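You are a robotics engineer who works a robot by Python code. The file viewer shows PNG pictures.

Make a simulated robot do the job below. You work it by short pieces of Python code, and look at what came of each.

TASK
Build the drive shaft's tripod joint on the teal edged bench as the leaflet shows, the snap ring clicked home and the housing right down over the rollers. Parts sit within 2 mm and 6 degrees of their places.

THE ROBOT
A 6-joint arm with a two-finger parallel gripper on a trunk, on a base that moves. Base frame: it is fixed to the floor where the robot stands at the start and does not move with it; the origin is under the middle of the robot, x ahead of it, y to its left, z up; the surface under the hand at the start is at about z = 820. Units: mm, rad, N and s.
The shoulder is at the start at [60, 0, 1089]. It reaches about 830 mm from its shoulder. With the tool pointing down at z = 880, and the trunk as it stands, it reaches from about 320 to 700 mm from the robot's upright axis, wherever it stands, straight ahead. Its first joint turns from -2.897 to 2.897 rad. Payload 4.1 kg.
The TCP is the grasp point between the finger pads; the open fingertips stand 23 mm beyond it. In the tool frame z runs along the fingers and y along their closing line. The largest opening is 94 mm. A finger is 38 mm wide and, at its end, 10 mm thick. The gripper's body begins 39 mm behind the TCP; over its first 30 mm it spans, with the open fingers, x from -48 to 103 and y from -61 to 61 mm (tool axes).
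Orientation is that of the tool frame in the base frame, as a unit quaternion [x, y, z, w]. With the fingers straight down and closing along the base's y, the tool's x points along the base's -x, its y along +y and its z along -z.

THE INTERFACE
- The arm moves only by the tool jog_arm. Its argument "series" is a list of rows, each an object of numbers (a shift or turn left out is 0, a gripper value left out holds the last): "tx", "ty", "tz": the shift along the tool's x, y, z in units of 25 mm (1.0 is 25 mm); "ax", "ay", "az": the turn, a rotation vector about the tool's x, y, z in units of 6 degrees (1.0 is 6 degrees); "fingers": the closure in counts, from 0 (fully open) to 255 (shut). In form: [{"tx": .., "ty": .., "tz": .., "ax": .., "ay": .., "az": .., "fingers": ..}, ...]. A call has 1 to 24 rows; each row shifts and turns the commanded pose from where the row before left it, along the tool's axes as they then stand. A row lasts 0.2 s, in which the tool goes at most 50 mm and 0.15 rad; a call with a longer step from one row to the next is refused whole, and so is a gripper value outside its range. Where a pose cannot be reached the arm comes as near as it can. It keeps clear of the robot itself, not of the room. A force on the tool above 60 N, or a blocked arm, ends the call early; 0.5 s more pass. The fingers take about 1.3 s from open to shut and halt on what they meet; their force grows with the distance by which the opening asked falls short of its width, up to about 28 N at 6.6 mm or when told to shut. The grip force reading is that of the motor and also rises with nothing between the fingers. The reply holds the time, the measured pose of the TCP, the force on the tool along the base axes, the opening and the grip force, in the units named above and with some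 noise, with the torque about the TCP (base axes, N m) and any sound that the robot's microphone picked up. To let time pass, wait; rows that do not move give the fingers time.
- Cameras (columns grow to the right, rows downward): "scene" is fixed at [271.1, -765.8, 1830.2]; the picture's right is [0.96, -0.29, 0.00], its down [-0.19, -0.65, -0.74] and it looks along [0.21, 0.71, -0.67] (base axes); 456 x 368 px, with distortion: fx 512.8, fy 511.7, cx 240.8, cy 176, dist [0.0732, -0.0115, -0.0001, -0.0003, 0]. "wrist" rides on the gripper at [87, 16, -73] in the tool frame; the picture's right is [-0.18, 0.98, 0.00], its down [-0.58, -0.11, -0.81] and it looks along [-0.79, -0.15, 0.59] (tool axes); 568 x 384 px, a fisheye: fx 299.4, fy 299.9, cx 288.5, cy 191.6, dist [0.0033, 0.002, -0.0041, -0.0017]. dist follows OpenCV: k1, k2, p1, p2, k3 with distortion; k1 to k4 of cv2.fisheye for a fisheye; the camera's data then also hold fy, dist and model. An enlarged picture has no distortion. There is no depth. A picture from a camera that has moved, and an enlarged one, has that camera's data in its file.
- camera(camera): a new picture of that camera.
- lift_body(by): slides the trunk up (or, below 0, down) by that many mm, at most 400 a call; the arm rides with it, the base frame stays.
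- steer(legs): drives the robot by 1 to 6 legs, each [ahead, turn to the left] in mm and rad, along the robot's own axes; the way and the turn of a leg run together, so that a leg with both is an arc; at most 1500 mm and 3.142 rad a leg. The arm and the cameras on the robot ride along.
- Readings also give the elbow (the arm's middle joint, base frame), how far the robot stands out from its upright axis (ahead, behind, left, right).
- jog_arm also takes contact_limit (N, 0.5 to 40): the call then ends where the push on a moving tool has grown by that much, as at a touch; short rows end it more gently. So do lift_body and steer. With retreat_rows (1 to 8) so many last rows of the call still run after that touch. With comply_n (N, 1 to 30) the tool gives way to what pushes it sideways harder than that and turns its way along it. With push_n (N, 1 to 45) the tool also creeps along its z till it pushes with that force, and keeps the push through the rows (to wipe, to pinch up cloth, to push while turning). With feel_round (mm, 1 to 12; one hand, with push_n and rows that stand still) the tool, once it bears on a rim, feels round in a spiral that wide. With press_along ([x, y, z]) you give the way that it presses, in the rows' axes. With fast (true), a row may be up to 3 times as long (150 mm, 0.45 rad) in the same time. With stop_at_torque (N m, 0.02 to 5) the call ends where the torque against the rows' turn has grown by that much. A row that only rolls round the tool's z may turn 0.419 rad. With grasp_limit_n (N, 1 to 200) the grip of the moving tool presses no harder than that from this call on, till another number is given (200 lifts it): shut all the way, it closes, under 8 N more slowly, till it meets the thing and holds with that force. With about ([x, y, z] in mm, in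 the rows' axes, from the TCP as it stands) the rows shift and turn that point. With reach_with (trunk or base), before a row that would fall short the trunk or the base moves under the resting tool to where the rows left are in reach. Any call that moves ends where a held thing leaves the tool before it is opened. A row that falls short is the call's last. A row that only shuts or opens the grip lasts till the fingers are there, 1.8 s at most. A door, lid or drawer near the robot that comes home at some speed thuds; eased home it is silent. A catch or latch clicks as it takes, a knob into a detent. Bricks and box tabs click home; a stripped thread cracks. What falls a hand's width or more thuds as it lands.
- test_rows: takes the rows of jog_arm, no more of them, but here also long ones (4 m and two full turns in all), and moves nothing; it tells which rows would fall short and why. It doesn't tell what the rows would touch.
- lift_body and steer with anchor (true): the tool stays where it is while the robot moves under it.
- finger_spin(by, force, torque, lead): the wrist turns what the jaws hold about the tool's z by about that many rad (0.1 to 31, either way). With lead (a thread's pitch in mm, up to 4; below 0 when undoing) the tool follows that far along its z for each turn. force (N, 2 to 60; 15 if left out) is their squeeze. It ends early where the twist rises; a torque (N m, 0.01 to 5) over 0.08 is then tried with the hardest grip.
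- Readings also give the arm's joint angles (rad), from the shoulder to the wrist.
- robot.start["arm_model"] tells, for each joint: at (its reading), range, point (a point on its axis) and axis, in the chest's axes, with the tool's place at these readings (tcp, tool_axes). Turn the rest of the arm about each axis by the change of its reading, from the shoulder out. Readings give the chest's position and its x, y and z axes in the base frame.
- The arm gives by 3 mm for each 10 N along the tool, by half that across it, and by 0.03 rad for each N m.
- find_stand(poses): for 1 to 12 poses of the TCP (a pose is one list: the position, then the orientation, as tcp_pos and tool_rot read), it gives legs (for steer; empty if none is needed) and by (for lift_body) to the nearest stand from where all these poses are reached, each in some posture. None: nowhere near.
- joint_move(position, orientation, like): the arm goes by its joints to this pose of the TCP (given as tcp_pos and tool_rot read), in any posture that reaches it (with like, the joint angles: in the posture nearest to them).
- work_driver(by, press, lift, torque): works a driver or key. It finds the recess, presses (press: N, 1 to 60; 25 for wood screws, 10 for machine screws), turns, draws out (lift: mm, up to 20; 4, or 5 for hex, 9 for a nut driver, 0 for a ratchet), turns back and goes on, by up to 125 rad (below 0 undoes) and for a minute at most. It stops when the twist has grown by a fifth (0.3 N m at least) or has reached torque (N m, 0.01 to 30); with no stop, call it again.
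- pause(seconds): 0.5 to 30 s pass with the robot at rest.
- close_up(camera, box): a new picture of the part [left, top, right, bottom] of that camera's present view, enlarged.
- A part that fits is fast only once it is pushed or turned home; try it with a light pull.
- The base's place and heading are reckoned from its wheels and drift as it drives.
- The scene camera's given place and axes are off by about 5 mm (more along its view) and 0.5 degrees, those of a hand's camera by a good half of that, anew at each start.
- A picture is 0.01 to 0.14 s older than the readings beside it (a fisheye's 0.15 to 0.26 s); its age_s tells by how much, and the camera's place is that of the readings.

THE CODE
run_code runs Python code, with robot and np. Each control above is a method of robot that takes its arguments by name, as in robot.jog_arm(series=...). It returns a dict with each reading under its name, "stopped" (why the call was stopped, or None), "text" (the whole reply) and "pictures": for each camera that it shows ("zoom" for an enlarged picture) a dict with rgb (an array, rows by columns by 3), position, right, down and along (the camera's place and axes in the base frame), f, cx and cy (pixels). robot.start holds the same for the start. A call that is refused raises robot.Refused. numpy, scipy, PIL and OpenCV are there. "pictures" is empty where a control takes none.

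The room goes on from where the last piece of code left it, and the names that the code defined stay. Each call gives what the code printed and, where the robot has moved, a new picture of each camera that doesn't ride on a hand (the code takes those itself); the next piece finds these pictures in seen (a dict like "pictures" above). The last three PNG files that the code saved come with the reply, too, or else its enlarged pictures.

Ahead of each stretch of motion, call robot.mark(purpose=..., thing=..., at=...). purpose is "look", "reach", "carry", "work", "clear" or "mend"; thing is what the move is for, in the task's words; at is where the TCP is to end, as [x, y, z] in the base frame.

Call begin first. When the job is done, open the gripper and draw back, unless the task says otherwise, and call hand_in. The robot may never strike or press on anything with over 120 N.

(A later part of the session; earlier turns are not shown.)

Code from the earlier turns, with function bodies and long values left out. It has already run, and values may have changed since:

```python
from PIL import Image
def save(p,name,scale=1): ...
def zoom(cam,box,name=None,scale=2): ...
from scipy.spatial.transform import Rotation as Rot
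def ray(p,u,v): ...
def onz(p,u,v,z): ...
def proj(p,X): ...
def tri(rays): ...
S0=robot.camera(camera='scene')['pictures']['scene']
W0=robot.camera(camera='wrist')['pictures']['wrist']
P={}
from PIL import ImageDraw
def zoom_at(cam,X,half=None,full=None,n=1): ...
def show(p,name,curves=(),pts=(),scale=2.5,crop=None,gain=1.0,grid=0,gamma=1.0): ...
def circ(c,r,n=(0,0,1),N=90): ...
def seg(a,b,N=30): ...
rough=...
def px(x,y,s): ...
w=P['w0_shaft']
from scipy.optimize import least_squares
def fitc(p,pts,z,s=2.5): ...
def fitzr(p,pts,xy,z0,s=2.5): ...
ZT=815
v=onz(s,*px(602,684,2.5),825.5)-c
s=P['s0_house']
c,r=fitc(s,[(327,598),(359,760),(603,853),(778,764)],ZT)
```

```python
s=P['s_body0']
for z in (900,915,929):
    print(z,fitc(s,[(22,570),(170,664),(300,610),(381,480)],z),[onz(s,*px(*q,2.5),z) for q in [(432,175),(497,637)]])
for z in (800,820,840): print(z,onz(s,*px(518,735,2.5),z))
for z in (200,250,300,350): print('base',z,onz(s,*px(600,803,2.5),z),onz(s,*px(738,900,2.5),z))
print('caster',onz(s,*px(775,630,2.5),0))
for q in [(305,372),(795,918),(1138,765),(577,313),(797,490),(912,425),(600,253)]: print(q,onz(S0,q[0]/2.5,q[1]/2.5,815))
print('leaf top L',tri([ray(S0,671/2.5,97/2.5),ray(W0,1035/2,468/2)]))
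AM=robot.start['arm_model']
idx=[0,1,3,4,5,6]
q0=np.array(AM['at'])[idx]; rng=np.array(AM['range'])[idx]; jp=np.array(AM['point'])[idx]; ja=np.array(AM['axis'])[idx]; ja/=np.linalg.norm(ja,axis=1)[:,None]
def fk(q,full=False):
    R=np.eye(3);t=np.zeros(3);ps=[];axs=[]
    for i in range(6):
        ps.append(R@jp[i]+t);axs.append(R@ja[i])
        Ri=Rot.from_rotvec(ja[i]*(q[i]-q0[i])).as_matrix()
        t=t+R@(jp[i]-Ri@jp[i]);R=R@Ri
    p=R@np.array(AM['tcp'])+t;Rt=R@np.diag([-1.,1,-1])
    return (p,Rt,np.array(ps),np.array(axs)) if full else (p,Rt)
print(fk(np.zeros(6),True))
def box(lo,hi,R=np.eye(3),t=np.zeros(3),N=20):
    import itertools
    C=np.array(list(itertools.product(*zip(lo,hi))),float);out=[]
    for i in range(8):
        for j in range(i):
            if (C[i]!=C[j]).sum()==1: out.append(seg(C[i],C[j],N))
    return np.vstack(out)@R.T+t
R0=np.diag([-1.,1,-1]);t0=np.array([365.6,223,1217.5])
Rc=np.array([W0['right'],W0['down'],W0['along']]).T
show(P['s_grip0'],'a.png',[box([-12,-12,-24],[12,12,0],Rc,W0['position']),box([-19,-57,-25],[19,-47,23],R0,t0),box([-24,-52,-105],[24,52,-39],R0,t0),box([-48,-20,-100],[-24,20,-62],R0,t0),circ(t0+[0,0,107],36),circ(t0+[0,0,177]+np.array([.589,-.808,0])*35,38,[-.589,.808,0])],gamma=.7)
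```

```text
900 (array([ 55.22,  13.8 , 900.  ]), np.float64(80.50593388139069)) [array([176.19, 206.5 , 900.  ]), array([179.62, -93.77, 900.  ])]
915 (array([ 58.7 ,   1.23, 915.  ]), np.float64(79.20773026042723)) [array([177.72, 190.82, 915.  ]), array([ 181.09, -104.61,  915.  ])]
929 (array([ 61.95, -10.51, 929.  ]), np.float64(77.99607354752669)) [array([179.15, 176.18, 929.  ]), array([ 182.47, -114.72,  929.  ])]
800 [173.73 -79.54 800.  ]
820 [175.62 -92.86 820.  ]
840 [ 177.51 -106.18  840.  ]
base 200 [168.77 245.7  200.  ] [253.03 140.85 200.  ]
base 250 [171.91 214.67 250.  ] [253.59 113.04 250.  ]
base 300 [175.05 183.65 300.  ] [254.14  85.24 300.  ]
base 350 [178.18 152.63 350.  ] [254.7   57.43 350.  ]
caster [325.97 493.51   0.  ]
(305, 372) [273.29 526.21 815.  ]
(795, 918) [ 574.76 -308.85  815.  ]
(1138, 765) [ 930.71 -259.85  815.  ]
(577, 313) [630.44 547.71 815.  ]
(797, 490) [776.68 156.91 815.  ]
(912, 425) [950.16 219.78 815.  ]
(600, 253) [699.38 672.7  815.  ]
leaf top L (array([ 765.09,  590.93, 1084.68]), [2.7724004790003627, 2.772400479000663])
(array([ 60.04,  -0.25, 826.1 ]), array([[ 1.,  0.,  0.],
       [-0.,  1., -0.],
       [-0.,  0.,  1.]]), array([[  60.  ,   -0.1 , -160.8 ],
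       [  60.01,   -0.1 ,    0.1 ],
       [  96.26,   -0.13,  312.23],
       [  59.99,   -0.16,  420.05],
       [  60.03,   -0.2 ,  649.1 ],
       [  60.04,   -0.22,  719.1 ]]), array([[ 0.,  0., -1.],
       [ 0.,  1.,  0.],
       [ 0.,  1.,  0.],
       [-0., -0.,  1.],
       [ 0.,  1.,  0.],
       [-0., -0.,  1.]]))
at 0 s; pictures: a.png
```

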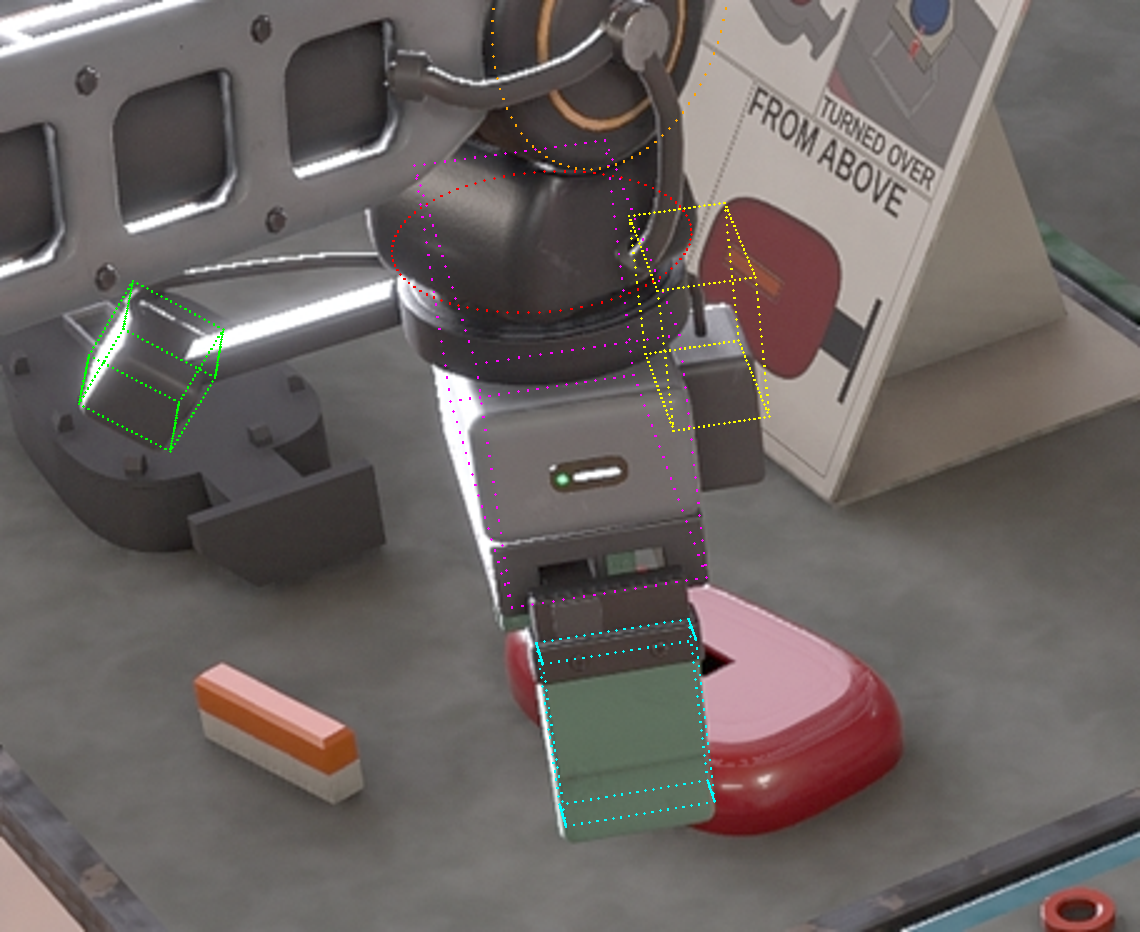

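```python
s=P['s0_shaft'];w=P['w0_shaft']
def az_on_cyl(p,u,v,c,r):
    o,d=ray(p,u,v); oc=o[:2]-c[:2]; a=d[:2]@d[:2]; b=oc@d[:2]; cc=oc@oc-r*r
    t=(-b-np.sqrt(b*b-a*cc))/a; X=o+t*d
    return np.degrees(np.arctan2(X[1]-c[1],X[0]-c[0])),X[2]
cs=np.array([613.83,140.71]); cw=onz(w,*px(548,911,2),958.5)
print(az_on_cyl(s,*px(577,300,2.5),cs,11.6),az_on_cyl(s,*px(644,300,2.5),cs,11.6),az_on_cyl(w,*px(550,790,2),cw,11.6))
def Rz(a): return Rot.from_rotvec([0,0,a]).as_matrix()
D=np.radians
def tool(az,tilt=0):
    """camera side (tool x) toward azimuth az when vertical; tilt>0 swings the fingers toward az (camera up)"""
    d=np.array([np.cos(D(az)),np.sin(D(az)),0]);up=np.array([0,0,1.]);t=D(tilt)
    x=d*np.cos(t)+up*np.sin(t); z=-up*np.cos(t)+d*np.sin(t)
    return np.array([x,np.cross(z,x),z]).T
L1=np.hypot(36.26,312.13);a1=np.arctan2(36.26,312.13);L2=np.hypot(36.23,336.87);a2=np.arctan2(-36.23,336.87)
def ik(p,R,ch,Rch,qref):
    p=Rch.T@(np.array(p)-ch);R=Rch.T@R
    w=p-177*R[:,2]-np.array([60,-.1,.1]);az=np.arctan2(w[1],w[0]);rr=np.hypot(*w[:2]);d=np.linalg.norm(w)
    if d>L1+L2: return None
    e=np.arccos((d*d-L1*L1-L2*L2)/(2*L1*L2)); th=np.arctan2(rr,w[2])-np.arctan2(L2*np.sin(e),L1+L2*np.cos(e))
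    q2=th-a1;q3=e+a1-a2
    M=(Rz(az)@Rot.from_rotvec([0,q2+q3,0]).as_matrix()).T@R
    b=np.arccos(np.clip(M[2,2],-1,1));a=np.arctan2(M[1,2],M[0,2]);c=np.arctan2(M[2,1],-M[2,0])
    best=None
    for v in(np.array([a,b,c]),np.array([a+np.pi,-b,c+np.pi])):
        v=v+2*np.pi*np.round((qref[3:]-v)/(2*np.pi))
        if best is None or np.abs(v-qref[3:])[:2].sum()<np.abs(best-qref[3:])[:2].sum(): best=v
    return np.r_[-az,q2,q3,best]
print(ik([366.4,223.4,1217.7],tool(180),np.array([0,0,1089.]),np.eye(3),q0),q0)
# environment as point clouds
def cyl(c,r,z0,z1): return np.vstack([circ([c[0],c[1],z],rr,N=24) for z in np.linspace(z0,z1,max(2,int((z1-z0)/8))) for rr in (r,)]+[circ([c[0],c[1],z1],r/2,N=8)])
def quad(a,b,c,N=40):
    a,b,c=map(lambda v:np.array(v,float),(a,b,c)); return np.array([a+(b-a)*i+(c-a)*j for i in np.linspace(0,1,N) for j in np.linspace(0,1,N)])
nb=np.array([.941,.339,0]);tb=np.array([-.339,.941,0])
SH=np.array([614,141,0.])
ENV=dict(leaf=np.vstack([quad([630,548,815],[777,157,815],[765,595,1088]),quad([777,157,817],[630,548,817],[950,220,817],25),quad([911,204,1088],[765,595,1088],[890,198,817],25)]),
 house=np.vstack([cyl([792,50],42,815,873),cyl([792,50],13,873,929)]),shaft=cyl(SH,12,850,958),
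 fix=np.vstack([quad(SH-45*nb-62*tb+[0,0,828],SH+45*nb-62*tb+[0,0,828],SH-45*nb+62*tb+[0,0,828],15),quad(SH-24*nb-30*tb+[0,0,849],SH+24*nb-30*tb+[0,0,849],SH-24*nb+30*tb+[0,0,849],10)]),
 A=cyl([550,244],15,815,828),B=cyl([918,126],15,815,828),C=cyl([843,-39],15,815,828),cross=cyl([454,385],26,815,822),
 boot=np.vstack([cyl([448.6,484],47,815,828),circ([448.6,484,836],41),circ([448.6,484,847],33),circ([448.6,484,858],24.5),cyl([448.6,484],17.5,863,875)]),spider=cyl([670.6,-190.4],35,815,837))
Rcam=np.array([[-.184,.983,0],[-.581,-.1085,-.8066],[-.7928,-.1485,.5911]]).T
def dbox(X,lo,hi): return np.linalg.norm(np.maximum(np.maximum(np.array(lo)-X,X-np.array(hi)),0),axis=1)
def dseg(X,a,b):
    t=np.clip((X-a)@(b-a)/((b-a)@(b-a)),0,1); return np.linalg.norm(X-a-np.outer(t,b-a),axis=1)
def clear(p,R,q,ch,Rch,wd=50,skip=(),top=3,fingers=True):
    _,_,ps,axs=fk(q,True);ps=ps@Rch.T+ch;axs=axs@Rch.T;p=np.array(p,float)
    boxes={'body':([-27,-53,-90],[27,53,-39],R,p),'box':([-48,-22,-85],[-24,22,-43],R,p),'cam':([-13,-13,-25],[13,13,2],R@Rcam,p+R@[87,16,-73]),'brk':([25,0,-100],[100,25,-76],R,p)}
    if fingers: boxes.update({'f1':([-19,wd/2,-39],[19,wd/2+13,23],R,p),'f2':([-19,-wd/2-13,-39],[19,-wd/2,23],R,p)})
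    caps={'flange':(p-R[:,2]*115,p-R[:,2]*140,42),'wrist':(ps[4]-axs[4]*20,ps[4]+axs[4]*20,43),'fore':(ps[3],ps[4],48),'upper':(ps[1],ps[2],60)}
    out=[]
    for k,X in ENV.items():
        if k in skip: continue
        for n,(lo,hi,Rb,t) in boxes.items(): out.append((dbox((X-t)@Rb,lo,hi).min(),n,k))
        for n,(a,b,r) in caps.items(): out.append((dseg(X,a,b).min()-r,n,k))
    for n,(lo,hi,Rb,t) in boxes.items(): out.append((t[2]+np.minimum(Rb[2]*lo,Rb[2]*hi).sum()-ZT,n,'table'))
    for n,(a,b,r) in caps.items(): out.append((min(a[2],b[2])-r-ZT,n,'table'))
    out.append((dbox(((ps[4]-ch)@Rch)[None],[-150,-150,-260],[182,190,-160])[0]-55,'wrist','platform'))
    out.sort(); return [(round(float(a),1),b,c) for a,b,c in out[:top]]
def stand(L,th):
    return np.array([L*np.sin(th)/th,L*(1-np.cos(th))/th,1089.]),Rz(th)
def rep(n,X,R,off,ch,Rch,wd=50,skip=()):
    p=np.array(X,float)-R@np.array(off,float); q=ik(p,R,ch,Rch,np.array([0,0,0,0,1.5,0]))
    d=np.linalg.norm(p-177*R[:,2]-ch-Rch@[60,0,0])
    print(n,round(d),q,None if q is None else clear(p,R,q,ch,Rch,wd,skip,fingers=False))
ch,Rch=stand(212,.45);print(ch,ch@nb,ch@tb,(ch+Rch@[182,-150,0])@nb)
for az in(-10,10,25,40): rep(f'boot {az}',[448.6,484,864],tool(az,95),[-19,0,11],ch,Rch,skip=['boot'])
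for az in(-30,-20,-10,50,70): rep(f'bootplace {az}',[614,141,945],tool(az+180,-85),[-19,0,11],ch,Rch,skip=['boot'])
rep('ring',[574,601,816],tool(200),[0,0,23],ch,Rch)
for az in(55,60,65,70,75,80): rep(f'B {az}',[918,126,821],tool(az,50),[-15.5,0,19.5],ch,Rch,skip=['B'])
for az in(-70,-50,-30,30,50): rep(f'C {az}',[843,-39,821],tool(az,50),[-15.5,0,19.5],ch,Rch,skip=['C'])
for az in(-40,-10,70,90,200): rep(f'A {az}',[550,244,821],tool(az,50),[-15.5,0,19.5],ch,Rch,skip=['A','boot'])
for az in range(-20,340,60): rep(f'trun {az}',SH+[27.5*np.cos(D(az)),27.5*np.sin(D(az)),939.6],tool(az,-40),[-15.5,0,19.5],ch,Rch,skip=['boot'])
```

```text
(np.float64(-128.39889647987067), np.float64(938.3782613161225)) (np.float64(-68.24393665281431), np.float64(936.7996126647846)) (np.float64(167.97817365808254), np.float64(941.6012958346377))
[-0.63  0.01  1.68  0.    1.45  0.63] [-0.63  0.01  1.68  0.    1.45  0.63]
[ 204.92   46.9  1089.  ] 208.7262488423008 -25.333547440102482 405.38277399418615
boot -10 496 [-1.11  1.18  1.64 -1.44  1.71 -0.32] [(2.3, 'wrist', 'table'), (3.6, 'fore', 'table'), (11.7, 'box', 'table')]
boot 10 439 [-1.11  1.11  1.89 -1.76  1.63 -0.14] [(3.6, 'fore', 'table'), (5.9, 'wrist', 'table'), (11.7, 'box', 'table')]
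boot 25 399 [-1.07  1.08  2.05 -2.06  1.65 -0.01] [(3.6, 'fore', 'table'), (8.4, 'wrist', 'table'), (11.7, 'box', 'table')]
boot 40 368 [-0.97  1.08  2.17 -2.41  1.74  0.07] [(3.6, 'fore', 'table'), (7.2, 'wrist', 'table'), (11.7, 'box', 'table')]
bootplace -30 291 [-0.25  0.8   2.44 -1.92  1.52 -3.05] [(2.4, 'cam', 'table'), (9.3, 'cam', 'A'), (10.5, 'cam', 'fix')]
bootplace -20 266 [-0.19  0.8   2.53 -2.16  1.59 -2.98] [(2.4, 'cam', 'table'), (13.5, 'cam', 'fix'), (19.0, 'brk', 'table')]
bootplace -10 245 [-0.09  0.82  2.6  -2.43  1.69 -2.96] [(2.4, 'cam', 'table'), (18.2, 'cam', 'fix'), (19.0, 'brk', 'table')]
bootplace 50 286 [0.77 0.8  2.46 1.96 1.53 3.03] [(2.4, 'cam', 'table'), (5.4, 'wrist', 'platform'), (19.0, 'brk', 'table')]
bootplace 70 343 [ 0.81  0.82  2.26  1.55  1.48 -3.08] [(2.4, 'cam', 'table'), (14.3, 'cam', 'fix'), (19.0, 'brk', 'table')]
ring 619 [-0.58  1.24  0.87  0.    1.03  0.68] [(39.5, 'body', 'leaf'), (51.1, 'box', 'leaf'), (63.0, 'body', 'table')]
B 55 596 [0.56 1.24 1.07 1.24 0.79 1.16] [(1.8, 'wrist', 'house'), (7.1, 'fore', 'house'), (8.6, 'body', 'house')]
B 60 607 [0.57 1.28 0.98 1.16 0.87 1.18] [(8.1, 'body', 'house'), (14.2, 'wrist', 'house'), (14.5, 'box', 'house')]
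B 65 618 [0.57 1.32 0.88 1.09 0.96 1.2 ] [(7.1, 'body', 'house'), (21.3, 'box', 'table'), (22.3, 'box', 'house')]
B 70 630 [0.58 1.38 0.76 1.03 1.06 1.22] [(8.4, 'body', 'house'), (21.3, 'box', 'table'), (27.7, 'fore', 'house')]
B 75 641 [0.58 1.46 0.6  0.97 1.17 1.25] [(13.0, 'body', 'house'), (21.3, 'box', 'table'), (30.0, 'fore', 'house')]
B 80 653 None None
C -70 552 [ 0.41  1.1   1.35 -1.27  0.87 -0.91] [(-37.2, 'flange', 'house'), (-5.3, 'fore', 'house'), (-2.3, 'wrist', 'house')]
C -50 511 [ 0.46  1.01  1.57 -1.7   0.63 -0.76] [(-36.6, 'flange', 'house'), (-5.1, 'fore', 'house'), (-0.5, 'wrist', 'house')]
C -30 482 [ 0.54  0.95  1.71  0.79 -0.47  2.69] [(-3.2, 'flange', 'house'), (0.0, 'body', 'house'), (0.0, 'box', 'house')]
C 30 514 [0.83 1.01 1.56 1.66 0.65 0.78] [(16.1, 'body', 'house'), (21.3, 'box', 'table'), (34.8, 'body', 'table')]
C 50 556 [0.87 1.11 1.33 1.24 0.89 0.92] [(21.3, 'box', 'table'), (32.0, 'body', 'house'), (34.8, 'body', 'table')]
A -40 345 [-0.51  0.77  2.25 -1.38  0.89 -0.16] [(21.3, 'box', 'table'), (34.8, 'body', 'table'), (58.7, 'box', 'cross')]
A -10 280 [-0.46  0.73  2.48 -2.11  0.91  0.08] [(21.3, 'box', 'table'), (34.8, 'body', 'table'), (50.0, 'wrist', 'platform')]
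A 70 278 [ 0.29  0.73  2.49  2.13  0.91 -0.08] [(11.2, 'box', 'fix'), (11.3, 'body', 'fix'), (21.3, 'box', 'table')]
A 90 320 [0.35 0.75 2.34 1.63 0.87 0.07] [(2.4, 'wrist', 'shaft'), (5.3, 'body', 'shaft'), (8.3, 'box', 'fix')]
A 200 494 [-0.03  0.97  1.65  0.1   1.39  0.06] [(21.3, 'box', 'table'), (22.2, 'body', 'fix'), (34.8, 'body', 'table')]
trun -20 511 [ 0.43  0.77  1.57  0.24  1.47 -2.88] [(0.8, 'cam', 'house'), (12.5, 'brk', 'house'), (55.8, 'body', 'shaft')]
trun 40 513 [ 0.1   0.77  1.56 -0.22  1.48  2.89] [(27.8, 'cam', 'leaf'), (37.6, 'brk', 'leaf'), (55.8, 'body', 'shaft')]
trun 100 400 [-0.17  0.52  2.05 -0.73  1.06  2.54] [(55.8, 'body', 'shaft'), (58.4, 'box', 'shaft'), (94.2, 'flange', 'shaft')]
trun 160 235 [-0.11  0.19  2.63 -1.83  0.55  2.65] [(55.8, 'body', 'shaft'), (58.4, 'box', 'shaft'), (94.2, 'flange', 'shaft')]
trun 220 232 [ 0.62  0.18  2.64  1.89  0.54 -2.67] [(55.8, 'body', 'shaft'), (58.4, 'box', 'shaft'), (94.2, 'flange', 'shaft')]
trun 280 396 [ 0.69  0.51  2.07  0.75  1.04 -2.53] [(55.8, 'body', 'shaft'), (58.4, 'box', 'shaft'), (94.2, 'flange', 'shaft')]
at 0 s; pictures: none, as the robot has not moved
```

```python
for (L,th,dz) in [(215,.36,-120),(215,.36,-60),(215,.36,0)]:
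    ch,Rch=stand(L,th);ch[2]+=dz;print('=====',L,th,dz,ch,(ch+Rch@[60,0,0])@nb,(ch+Rch@[60,0,0])@tb,(ch+Rch@[182,-150,0])@nb)
    for az in(-10,10): rep(f'boot {az}',[448.6,484,864],tool(az,93),[-19,0,11],ch,Rch,skip=['boot'])
    for az in(-30,-20,70,90): rep(f'bootplace {az}',[614,141,950],tool(az+180,-87),[-19,0,11],ch,Rch,skip=['boot'])
    rep('ring',[574,601,816],tool(200),[0,0,23],ch,Rch)
    for az in(65,70,75,80,85): rep(f'B {az}',[918,126,821],tool(az,48),[-15.5,0,19.5],ch,Rch,skip=['B'])
    for az in range(-10,340,60): rep(f'trun {az}',SH+[45*np.cos(D(az)),45*np.sin(D(az)),939.6],tool(az,-40),[-15.5,0,19.5],ch,Rch,skip=['boot'])
```

```text
===== 215 0.36 -120 [210.39  38.28 969.  ] 270.9574412121258 -34.442497556942946 395.1027806465472
boot -10 467 [-1.22  0.85  1.77 -1.44  1.71 -0.52] [(5.4, 'wrist', 'table'), (10.2, 'fore', 'table'), (15.0, 'box', 'table')]
boot 10 403 [-1.22  0.74  2.03 -1.74  1.56 -0.36] [(8.2, 'wrist', 'table'), (10.2, 'fore', 'table'), (15.0, 'box', 'table')]
bootplace -30 256 [-0.4   0.31  2.56 -1.83  1.44  2.88] [(4.0, 'cam', 'table'), (8.8, 'cam', 'fix'), (9.9, 'cam', 'A')]
bootplace -20 226 [-0.35  0.26  2.66 -2.06  1.41  2.95] [(4.0, 'cam', 'table'), (11.8, 'cam', 'fix'), (20.4, 'brk', 'fix')]
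bootplace 70 300 [ 0.69  0.38  2.41  1.57  1.51 -2.79] [(4.0, 'cam', 'table'), (13.7, 'cam', 'fix'), (19.1, 'brk', 'fix')]
bootplace 90 365 [ 0.66  0.5   2.18  1.28  1.66 -2.7 ] [(4.0, 'cam', 'table'), (12.6, 'cam', 'fix'), (20.7, 'brk', 'table')]
ring 625 [-0.69  1.07  0.82  0.    1.25  0.71] [(39.5, 'body', 'leaf'), (51.1, 'box', 'leaf'), (63.0, 'body', 'table')]
B 65 597 [0.45 1.03 1.06 0.99 0.99 1.36] [(9.9, 'body', 'house'), (21.3, 'fore', 'house'), (22.8, 'box', 'house')]
B 70 608 [0.46 1.08 0.97 0.95 1.08 1.35] [(11.5, 'body', 'house'), (23.7, 'box', 'table'), (25.8, 'fore', 'house')]
B 75 620 [0.46 1.13 0.87 0.92 1.18 1.34] [(14.3, 'body', 'house'), (23.7, 'box', 'table'), (28.7, 'fore', 'house')]
B 80 631 [0.47 1.2  0.74 0.88 1.28 1.34] [(19.2, 'body', 'house'), (23.7, 'box', 'table'), (29.2, 'fore', 'house')]
B 85 643 [0.47 1.28 0.57 0.85 1.4  1.35] [(23.7, 'box', 'table'), (24.7, 'body', 'house'), (26.2, 'fore', 'house')]
trun -10 542 [ 0.27  0.63  1.41  0.18  1.78 -2.9 ] [(14.0, 'cam', 'house'), (23.0, 'brk', 'house'), (66.5, 'body', 'house')]
trun 50 527 [-0.09  0.58  1.49 -0.27  1.72  2.76] [(21.8, 'cam', 'leaf'), (32.9, 'brk', 'leaf'), (69.8, 'box', 'shaft')]
trun 110 397 [-0.37  0.2   2.06 -0.68  1.26  2.29] [(69.8, 'box', 'shaft'), (70.5, 'body', 'shaft'), (94.1, 'upper', 'table')]
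trun 170 230 [-0.24 -0.36  2.65 -1.02  0.55  1.59] [(69.8, 'box', 'shaft'), (70.5, 'body', 'shaft'), (94.1, 'upper', 'table')]
trun 230 262 [ 0.61 -0.23  2.54  1.    0.76 -1.85] [(69.8, 'box', 'shaft'), (70.5, 'body', 'shaft'), (94.1, 'upper', 'table')]
trun 290 434 [ 0.58  0.31  1.91  0.59  1.38 -2.39] [(69.8, 'box', 'shaft'), (70.5, 'body', 'shaft'), (80.9, 'body', 'house')]
===== 215 0.36 -60 [ 210.39   38.28 1029.  ] 270.9574412121258 -34.442497556942946 395.1027806465472
boot -10 483 [-1.22  1.01  1.7  -1.43  1.69 -0.43] [(7.0, 'wrist', 'table'), (10.2, 'fore', 'table'), (15.0, 'box', 'table')]
boot 10 422 [-1.22  0.92  1.96 -1.74  1.58 -0.26] [(10.1, 'wrist', 'table'), (10.2, 'fore', 'table'), (15.0, 'box', 'table')]
bootplace -30 269 [-0.4   0.56  2.52 -1.85  1.5   3.08] [(4.0, 'cam', 'table'), (8.8, 'cam', 'fix'), (9.9, 'cam', 'A')]
bootplace -20 241 [-0.35  0.54  2.61 -2.08  1.52 -3.13] [(4.0, 'cam', 'table'), (11.8, 'cam', 'fix'), (20.4, 'brk', 'fix')]
bootplace 70 311 [ 0.69  0.6   2.37  1.58  1.52 -2.97] [(4.0, 'cam', 'table'), (13.7, 'cam', 'fix'), (19.1, 'brk', 'fix')]
bootplace 90 374 [ 0.66  0.68  2.15  1.27  1.61 -2.84] [(4.0, 'cam', 'table'), (12.6, 'cam', 'fix'), (20.7, 'brk', 'table')]
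ring 623 [-0.69  1.16  0.83  0.    1.15  0.71] [(39.5, 'body', 'leaf'), (51.1, 'box', 'leaf'), (63.0, 'body', 'table')]
B 65 600 [0.45 1.14 1.03 1.04 0.95 1.27] [(9.9, 'body', 'house'), (22.8, 'box', 'house'), (23.7, 'box', 'table')]
B 70 612 [0.46 1.19 0.94 0.99 1.04 1.27] [(11.5, 'body', 'house'), (23.7, 'box', 'table'), (29.4, 'fore', 'house')]
B 75 623 [0.46 1.24 0.83 0.95 1.13 1.27] [(14.3, 'body', 'house'), (23.7, 'box', 'table'), (33.2, 'fore', 'house')]
B 80 635 [0.47 1.31 0.7  0.9  1.23 1.28] [(19.2, 'body', 'house'), (23.7, 'box', 'table'), (34.5, 'fore', 'house')]
B 85 647 [0.47 1.41 0.51 0.86 1.36 1.3 ] [(23.7, 'box', 'table'), (24.7, 'body', 'house'), (31.5, 'fore', 'house')]
trun -10 533 [ 0.27  0.71  1.46  0.17  1.65 -2.92] [(14.0, 'cam', 'house'), (23.0, 'brk', 'house'), (66.5, 'body', 'house')]
trun 50 518 [-0.09  0.67  1.53 -0.27  1.59  2.8 ] [(21.8, 'cam', 'leaf'), (32.9, 'brk', 'leaf'), (69.8, 'box', 'shaft')]
trun 110 385 [-0.37  0.33  2.11 -0.72  1.13  2.41] [(69.8, 'box', 'shaft'), (70.5, 'body', 'shaft'), (109.1, 'flange', 'shaft')]
trun 170 208 [-0.24 -0.15  2.72 -1.5   0.47  2.14] [(69.8, 'box', 'shaft'), (70.5, 'body', 'shaft'), (109.1, 'flange', 'shaft')]
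trun 230 243 [ 0.61 -0.04  2.61  1.26  0.65 -2.2 ] [(69.8, 'box', 'shaft'), (70.5, 'body', 'shaft'), (109.1, 'flange', 'shaft')]
trun 290 423 [ 0.58  0.42  1.96  0.61  1.25 -2.48] [(69.8, 'box', 'shaft'), (70.5, 'body', 'shaft'), (80.9, 'body', 'house')]
===== 215 0.36 0 [ 210.39   38.28 1089.  ] 270.9574412121258 -34.442497556942946 395.1027806465472
boot -10 506 [-1.22  1.18  1.59 -1.42  1.69 -0.36] [(8.1, 'wrist', 'table'), (10.2, 'fore', 'table'), (15.0, 'box', 'table')]
boot 10 447 [-1.22  1.1   1.86 -1.74  1.59 -0.18] [(10.2, 'fore', 'table'), (11.6, 'wrist', 'table'), (15.0, 'box', 'table')]
bootplace -30 295 [-0.4   0.8   2.43 -1.86  1.54 -3.05] [(4.0, 'cam', 'table'), (8.8, 'cam', 'fix'), (9.9, 'cam', 'A')]
bootplace -20 269 [-0.35  0.81  2.52 -2.08  1.61 -2.98] [(4.0, 'cam', 'table'), (11.8, 'cam', 'fix'), (20.4, 'brk', 'fix')]
bootplace 70 333 [ 0.69  0.82  2.3   1.59  1.52 -3.11] [(4.0, 'cam', 'table'), (13.7, 'cam', 'fix'), (19.1, 'brk', 'fix')]
bootplace 90 393 [ 0.66  0.87  2.08  1.27  1.58 -2.95] [(4.0, 'cam', 'table'), (12.6, 'cam', 'fix'), (20.7, 'brk', 'table')]
ring 627 [-0.69  1.28  0.79  0.    1.07  0.71] [(39.5, 'body', 'leaf'), (51.1, 'box', 'leaf'), (63.0, 'body', 'table')]
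B 65 610 [0.45 1.28 0.96 1.08 0.92 1.21] [(9.9, 'body', 'house'), (22.8, 'box', 'house'), (23.7, 'box', 'table')]
B 70 621 [0.46 1.33 0.85 1.02 1.01 1.22] [(11.5, 'body', 'house'), (23.7, 'box', 'table'), (31.0, 'box', 'house')]
B 75 632 [0.46 1.39 0.73 0.96 1.1  1.23] [(14.3, 'body', 'house'), (23.7, 'box', 'table'), (35.5, 'fore', 'house')]
B 80 644 [0.47 1.47 0.56 0.91 1.22 1.25] [(19.2, 'body', 'house'), (23.7, 'box', 'table'), (36.4, 'fore', 'house')]
B 85 655 None None
trun -10 530 [ 0.27  0.82  1.47  0.17  1.53 -2.94] [(14.0, 'cam', 'house'), (23.0, 'brk', 'house'), (66.5, 'body', 'house')]
trun 50 515 [-0.09  0.78  1.55 -0.27  1.47  2.83] [(21.8, 'cam', 'leaf'), (32.9, 'brk', 'leaf'), (69.8, 'box', 'shaft')]
trun 110 382 [-0.37  0.48  2.12 -0.78  1.01  2.54] [(69.8, 'box', 'shaft'), (70.5, 'body', 'shaft'), (109.1, 'flange', 'shaft')]
trun 170 202 [-0.24  0.13  2.74 -2.05  0.53  2.75] [(69.8, 'box', 'shaft'), (70.5, 'body', 'shaft'), (109.1, 'flange', 'shaft')]
trun 230 237 [ 0.61  0.2   2.62  1.61  0.62 -2.63] [(69.8, 'box', 'shaft'), (70.5, 'body', 'shaft'), (109.1, 'flange', 'shaft')]
trun 290 420 [ 0.58  0.56  1.97  0.64  1.13 -2.57] [(69.8, 'box', 'shaft'), (70.5, 'body', 'shaft'), (80.9, 'body', 'house')]
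at 0 s; pictures: none, as the robot has not moved
```

```python
ch,Rch=np.array([0,0,1089.]),np.eye(3)
for az in(0,10,20,30): rep(f'boot {az}',[448.6,484,864],tool(az,94),[-19,0,11],ch,Rch,skip=['boot'])
for az in(-30,-20,-15,-10,0):
    rep(f'bootplace {az}',[614,141,1000],tool(az+180,-86),[-19,0,11],ch,Rch,skip=['boot'])
    rep(f'bootplace {az}',[614,141,950],tool(az+180,-86),[-19,0,11],ch,Rch,skip=['boot'])
    rep(f'bootplace {az}',[614,141,895],tool(az+180,-55),[-19,0,20],ch,Rch,skip=['boot'])
```

```text
boot 0 568 [-1.18  1.31  1.26 -1.94  1.42 -0.53] [(1.9, 'wrist', 'table'), (7.0, 'fore', 'table'), (13.4, 'box', 'table')]
boot 10 541 [-1.15  1.25  1.41 -2.14  1.37 -0.4 ] [(4.2, 'wrist', 'table'), (7.0, 'fore', 'table'), (13.4, 'box', 'table')]
boot 20 518 [-1.1   1.21  1.53 -2.36  1.35 -0.28] [(6.5, 'wrist', 'table'), (6.9, 'fore', 'table'), (13.4, 'box', 'table')]
boot 30 500 [-1.05  1.18  1.62 -2.6   1.34 -0.17] [(6.9, 'fore', 'table'), (8.5, 'wrist', 'table'), (13.4, 'box', 'table')]
bootplace -30 466 [-0.54  0.85  1.78 -1.99  1.27  2.67] [(41.0, 'body', 'shaft'), (47.7, 'cam', 'fix'), (48.6, 'cam', 'A')]
bootplace -30 478 [-0.54  0.98  1.72 -2.01  1.3   2.74] [(5.7, 'cam', 'table'), (9.6, 'cam', 'A'), (11.3, 'cam', 'fix')]
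bootplace -30 474 [-0.51  0.87  1.74 -1.67  0.79  2.47] [(23.2, 'box', 'shaft'), (24.6, 'cam', 'table'), (31.5, 'cam', 'A')]
bootplace -20 439 [-0.5   0.8   1.89 -2.21  1.21  2.78] [(41.0, 'body', 'shaft'), (49.7, 'cam', 'fix'), (54.3, 'cam', 'A')]
bootplace -20 453 [-0.5   0.94  1.83 -2.24  1.26  2.85] [(5.7, 'cam', 'table'), (14.3, 'cam', 'fix'), (22.4, 'brk', 'table')]
bootplace -20 451 [-0.47  0.82  1.84 -1.94  0.7   2.59] [(23.2, 'box', 'shaft'), (24.6, 'cam', 'table'), (32.1, 'body', 'shaft')]
bootplace -15 428 [-0.47  0.78  1.94 -2.34  1.19  2.84] [(41.0, 'body', 'shaft'), (51.6, 'cam', 'fix'), (55.7, 'cam', 'table')]
bootplace -15 442 [-0.47  0.92  1.88 -2.36  1.25  2.9 ] [(5.7, 'cam', 'table'), (16.5, 'cam', 'fix'), (22.4, 'brk', 'table')]
bootplace -15 440 [-0.45  0.8   1.89 -2.1   0.66  2.66] [(23.2, 'box', 'shaft'), (24.6, 'cam', 'table'), (32.0, 'body', 'shaft')]
bootplace -10 418 [-0.44  0.76  1.98 -2.47  1.18  2.89] [(41.0, 'body', 'shaft'), (53.8, 'cam', 'fix'), (55.7, 'cam', 'table')]
bootplace -10 432 [-0.44  0.91  1.92 -2.49  1.25  2.95] [(5.7, 'cam', 'table'), (19.0, 'cam', 'fix'), (22.4, 'brk', 'table')]
bootplace -10 432 [-0.42  0.79  1.92  0.88 -0.64 -0.4 ] [(23.2, 'box', 'shaft'), (24.6, 'cam', 'table'), (32.1, 'body', 'shaft')]
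bootplace 0 403 [-0.37  0.74  2.04  0.4  -1.16 -0.14] [(41.0, 'body', 'shaft'), (55.7, 'cam', 'table'), (59.0, 'cam', 'fix')]
bootplace 0 417 [-0.37  0.89  1.98 -2.75  1.24  3.04] [(5.7, 'cam', 'table'), (22.4, 'brk', 'table'), (26.7, 'cam', 'fix')]
bootplace 0 418 [-0.35  0.77  1.98  0.53 -0.6  -0.24] [(23.2, 'box', 'shaft'), (24.6, 'cam', 'table'), (32.0, 'body', 'shaft')]
at 0 s; pictures: none, as the robot has not moved
```

```python
from scipy.spatial.transform import Slerp
from scipy.interpolate import CubicSpline, PchipInterpolator
class St: pass
st=St(); st.p=np.array(robot.start['tcp_pos'],float); st.R=np.diag([-1.,1,-1]); st.q=q0.copy(); st.ch=np.array([0,0,1089.2]); st.Rch=np.eye(3); st.r=robot.start
LOG=[]
def cnt(w): return int(round(np.clip(255*(1-w/93.7),0,255)))
def rows_from(poses,fing=None,p=None,R=None):
    p=st.p if p is None else p; R=st.R if R is None else R; rows=[]
    for i,(p2,R2) in enumerate(poses):
        d=R.T@(p2-p)/25; a=np.degrees(Rot.from_matrix(R.T@R2).as_rotvec())/6
        row=dict(zip(('tx','ty','tz','ax','ay','az'),map(float,np.r_[d,a])))
        f=fing[i] if isinstance(fing,(list,np.ndarray)) else fing
        if f is not None: row['fingers']=int(f)
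        rows.append(row);p,R=p2,R2
    return rows
def timed(dense,v=42,w=.14,ramp=(3,3)):
    s=[0]
    for (a,A),(b,B) in zip(dense[:-1],dense[1:]):
        s.append(s[-1]+max(np.linalg.norm(b-a)/v,Rot.from_matrix(A.T@B).magnitude()/w,1e-9))
    s=np.array(s);n=1
    while True:
        sp=np.array([min(1,(i+1)/ramp[0],(n-i)/ramp[1]) for i in range(n)])
        if sp.sum()>=s[-1]: break
        n+=1
    u=np.minimum(np.cumsum(sp)/sp.sum()*s[-1],s[-1])
    ps=np.array([d[0] for d in dense]); sl=Slerp(s,Rot.from_matrix([d[1] for d in dense]))
    return [(np.array([np.interp(x,s,ps[:,k]) for k in range(3)]),sl(x).as_matrix()) for x in u]
def FK(q):
    p,R=fk(q); return st.Rch@p+st.ch,st.Rch@R
def IK(p,R,qref=None): return ik(p,R,st.ch,st.Rch,st.q if qref is None else np.array(qref,float))
def bez(pts,N=101):
    pts=np.array(pts,float);t=np.linspace(0,1,N)[:,None];from math import comb;n=len(pts)-1
    return sum(comb(n,i)*t**i*(1-t)**(n-i)*pts[i] for i in range(n+1))
def fixends(dense,p1,R1):
    a=st.p-dense[0][0];b=p1-dense[-1][0];A=Rot.from_matrix(st.R@dense[0][1].T).as_rotvec();B=Rot.from_matrix(R1@dense[-1][1].T).as_rotvec()
    return [(p+a*(1-t)+b*t,Rot.from_rotvec(A*(1-t)+B*t).as_matrix()@R) for (p,R),t in zip(dense,np.linspace(0,1,len(dense)))]
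def line(p1,R1=None,via=(),N=61):
    R1=st.R if R1 is None else R1
    sl=Slerp([0,1],Rot.from_matrix([st.R,R1]))
    return [(p,sl(t).as_matrix()) for p,t in zip(bez([st.p,*via,p1],N),np.linspace(0,1,N))]
def check(poses,wd=60,skip=(),every=1,q=None):
    q=st.q if q is None else q
    for i,(p,R) in enumerate(poses):
        q2=IK(p,R,q)
        if q2 is None: print(i,'unreachable');continue
        lim=min((q2-rng[:,0]).min(),(rng[:,1]-q2).min())
        if i%every==0 or i==len(poses)-1 or lim<.02: print(i,p.round(0),q2,'dq %.2f lim %.2f'%(np.abs(q2-q).max(),lim),clear(p,R,q2,st.ch,st.Rch,wd,skip,2))
        q=q2
    return q
def took(r,quiet=False):
    st.r=r; st.mp=np.array(r['tcp_pos'],float); st.mR=Rot.from_quat(r['tool_rot']).as_matrix(); st.q=np.array(r['joint angles'])[idx]
    LOG.append({k:v for k,v in r.items() if k!='pictures'})
    if not quiet:
        print('t',r['time'],'tcp',st.mp,'meas-cmd',st.mp-st.p,'rot(deg)',np.degrees(Rot.from_matrix(st.mR@st.R.T).as_rotvec()),'F',r['ft_force'],'M',r['moment'],'w',r['width'],'g',r['gripper_force'],'stopped',r['stopped'])
        known=('time','tcp_pos','tool_rot','ft_force','moment','width','gripper_force','joint angles','elbow','trunk travel','robot x','stands out','chest')
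        for l in r['text'].split('\n'):
            if not l.startswith(known): print('   >>',l)
def run(poses,fing=None,**kw):
    for i in range(0,len(poses),24):
        part=poses[i:i+24]; f=fing[i:i+24] if isinstance(fing,(list,np.ndarray)) else fing
        r=robot.jog_arm(series=rows_from(part,f),**kw); st.p,st.R=part[-1][0].copy(),part[-1][1].copy(); took(r)
        if r['stopped']: st.p,st.R=st.mp.copy(),st.mR.copy(); break
    return r
Rb=tool(15,94); pg=np.array([448.6,484,864])-Rb@[-19,0,11]
ppre=pg+[0,0,50]-30*Rb[:,2]
q1=IK(ppre,Rb,[0,0,0,-2,1.4,0]);print(q1)
dense=fixends([FK(q) for q in np.linspace(st.q,q1,101)],ppre,Rb)
path=timed(dense);print(len(path));check(path,every=3)
def wcam(p,R):
    M=R@Rcam; d=dict(W0); d.update(position=p+R@[87,16,-73],right=M[:,0],down=M[:,1],along=M[:,2]); return d
for i in range(0,len(path),3): print(i,[(k,proj(wcam(*path[i]),rough[k])[0].round(0).tolist()) for k in('shaft','A','cross','boot','ring')])
print(robot.test_rows(series=rows_from(path)[:24])['text'])
```

```text
[-1.18  1.06  1.65 -2.21  1.38 -0.34]
26
0 [ 370.  223. 1212.] [-0.64  0.03  1.68 -0.03  1.44  0.62] dq 0.03 lim 0.56 [(214.3, 'upper', 'table'), (316.7, 'f2', 'shaft')]
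3 [ 397.  218. 1171.] [-0.7   0.16  1.68 -0.3   1.44  0.5 ] dq 0.10 lim 0.57 [(214.3, 'upper', 'table'), (271.3, 'f2', 'shaft')]
6 [ 425.  222. 1137.] [-0.78  0.29  1.67 -0.59  1.43  0.37] dq 0.09 lim 0.58 [(214.3, 'upper', 'table'), (232.6, 'f2', 'shaft')]
9 [ 450.  239. 1110.] [-0.84  0.42  1.67 -0.86  1.42  0.25] dq 0.09 lim 0.59 [(207.8, 'f2', 'shaft'), (210.2, 'f1', 'shaft')]
12 [ 469.  269. 1085.] [-0.91  0.55  1.67 -1.14  1.41  0.13] dq 0.09 lim 0.59 [(195.4, 'f1', 'shaft'), (203.1, 'f2', 'shaft')]
15 [ 477.  312. 1058.] [-0.98  0.68  1.66 -1.41  1.4   0.01] dq 0.09 lim 0.60 [(179.9, 'box', 'boot'), (193.3, 'body', 'cross')]
18 [ 472.  365. 1025.] [-1.05  0.81  1.66 -1.67  1.4  -0.11] dq 0.09 lim 0.61 [(128.6, 'box', 'boot'), (145.1, 'flange', 'boot')]
21 [449. 421. 982.] [-1.11  0.94  1.66 -1.94  1.39 -0.22] dq 0.09 lim 0.62 [(72.7, 'box', 'boot'), (91.9, 'body', 'boot')]
24 [413. 468. 936.] [-1.17  1.05  1.65 -2.18  1.38 -0.33] dq 0.06 lim 0.62 [(45.9, 'f2', 'boot'), (48.6, 'f1', 'boot')]
25 [408. 473. 930.] [-1.18  1.06  1.65 -2.21  1.38 -0.34] dq 0.03 lim 0.63 [(41.6, 'f1', 'boot'), (41.6, 'f2', 'boot')]
0 [('shaft', [273.0, 118.0]), ('A', [326.0, 62.0]), ('cross', [408.0, 8.0]), ('boot', [469.0, 14.0]), ('ring', [504.0, 73.0])]
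3 [('shaft', [291.0, 94.0]), ('A', [369.0, 58.0]), ('cross', [477.0, 38.0]), ('boot', [537.0, 72.0]), ('ring', [542.0, 143.0])]
6 [('shaft', [312.0, 74.0]), ('A', [408.0, 72.0]), ('cross', [527.0, 106.0]), ('boot', [569.0, 169.0]), ('ring', [537.0, 235.0])]
9 [('shaft', [334.0, 54.0]), ('A', [433.0, 95.0]), ('cross', [536.0, 185.0]), ('boot', [548.0, 266.0]), ('ring', [486.0, 311.0])]
12 [('shaft', [366.0, 31.0]), ('A', [447.0, 115.0]), ('cross', [512.0, 251.0]), ('boot', [489.0, 335.0]), ('ring', [409.0, 351.0])]
15 [('shaft', [415.0, 12.0]), ('A', [461.0, 127.0]), ('cross', [471.0, 290.0]), ('boot', [413.0, 366.0]), ('ring', [324.0, 349.0])]
18 [('shaft', [482.0, 9.0]), ('A', [483.0, 132.0]), ('cross', [434.0, 298.0]), ('boot', [341.0, 356.0]), ('ring', [252.0, 306.0])]
21 [('shaft', [558.0, 36.0]), ('A', [520.0, 141.0]), ('cross', [420.0, 278.0]), ('boot', [297.0, 304.0]), ('ring', [215.0, 226.0])]
24 [('shaft', [616.0, 90.0]), ('A', [560.0, 163.0]), ('cross', [442.0, 246.0]), ('boot', [307.0, 227.0]), ('ring', [231.0, 137.0])]
every row is in reach
at 0 s; pictures: scene
```

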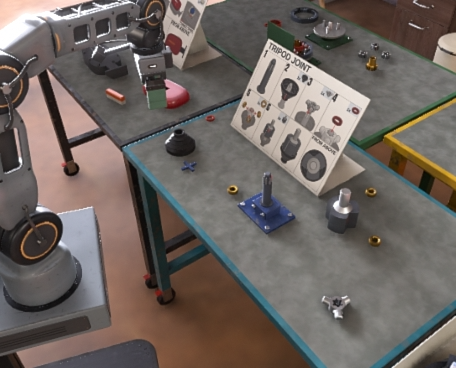

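```python
V={}
def snap(tag,items,n=2):
    full=robot.camera(camera='wrist')['pictures']['wrist']; full['cam']='wrist'; P['w'+tag]=full
    V[tag]=dict(cp=st.p.copy(),cR=st.R.copy(),mp=np.array(st.r['tcp_pos']),mR=Rot.from_quat(st.r['tool_rot']).as_matrix(),q=st.q.copy(),w=st.r['width'],ch=st.ch.copy(),Rch=st.Rch.copy())
    for k,(X,h) in items.items(): P[f'w{tag}_{k}']=zoom_at('wrist',X,half=h,full=full,n=n)
    return full
snap('0',dict(fL=(st.p+st.R@[8,-47,15],60),fR=(st.p+st.R@[8,47,15],60)))
path=timed(dense,w=.148,ramp=(2,3));print(len(path))
robot.mark(purpose='reach',thing='boot',at=pg.tolist())
r=run(path,cnt(62))
print(r['text'],r['pictures'].keys())
print('FK',FK(st.q)[0])
full=snap('1',dict(boot=([448.6,484,865],110),neck=([448.6,484,874],48),cross=(rough['cross'],48),ring=([574,601,820],40)))
print(st.mR.T@(full['position']-st.mp), st.R.T@(full['position']-st.p))
P['s1_grip']=zoom_at('scene',st.p+[10,0,-10],n=3)
show(full,'a.png',scale=2);show(P['w1_boot'],'b.png',[circ([448.6,484,874.3],17.5),circ([448.6,484,828],46.8)],scale=2);show(P['s1_grip'],'c.png',[box([-19,-41,-25],[19,-31,23],st.mR,st.mp)])
```

```text
24
t 5.3 tcp [406.4 473.3 930.3] meas-cmd [-1.41  0.23  0.21] rot(deg) [-0.19 -0.03 -0.04] F [0.4, 0.8, 1.1] M [0.01, 0.0, -0.01] w 62.1 g 0.0 stopped None
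   >> joints allow a turn about the tool's z of: [3.316, -2.618]
time: 5.3
tcp_pos: [406.4, 473.3, 930.3]
tool_rot: [0.676, 0.09, 0.725, -0.094]
ft_force: [0.4, 0.8, 1.1]
moment: [0.01, 0.0, -0.01]
width: 62.1
gripper_force: 0.0
joint angles: [-1.18, 1.059, 0.0, 1.658, -2.204, 1.386, -0.34]
elbow: [172.7, 267.6, 1212.2]
joints allow a turn about the tool's z of: [3.316, -2.618]
trunk travel left (down, up): [-519.0, 71.0]
robot x, y, heading: [2.6, 1.6, -0.002]
stands out: [440.0, 255.0, 519.0, 268.0]
chest position: [-0.7, 0.5, 1089.9]
chest axes: [[1.0, 0.0, 0.0], [0.0, 1.0, -0.0002], [0.0, 0.0002, 1.0]] dict_keys([])
FK [406.48 472.57 931.45]
[ 87.7   18.25 -75.6 ] [ 88.08  17.33 -76.86]
at 5 s; pictures: scene, a.png, b.png, c.png
```

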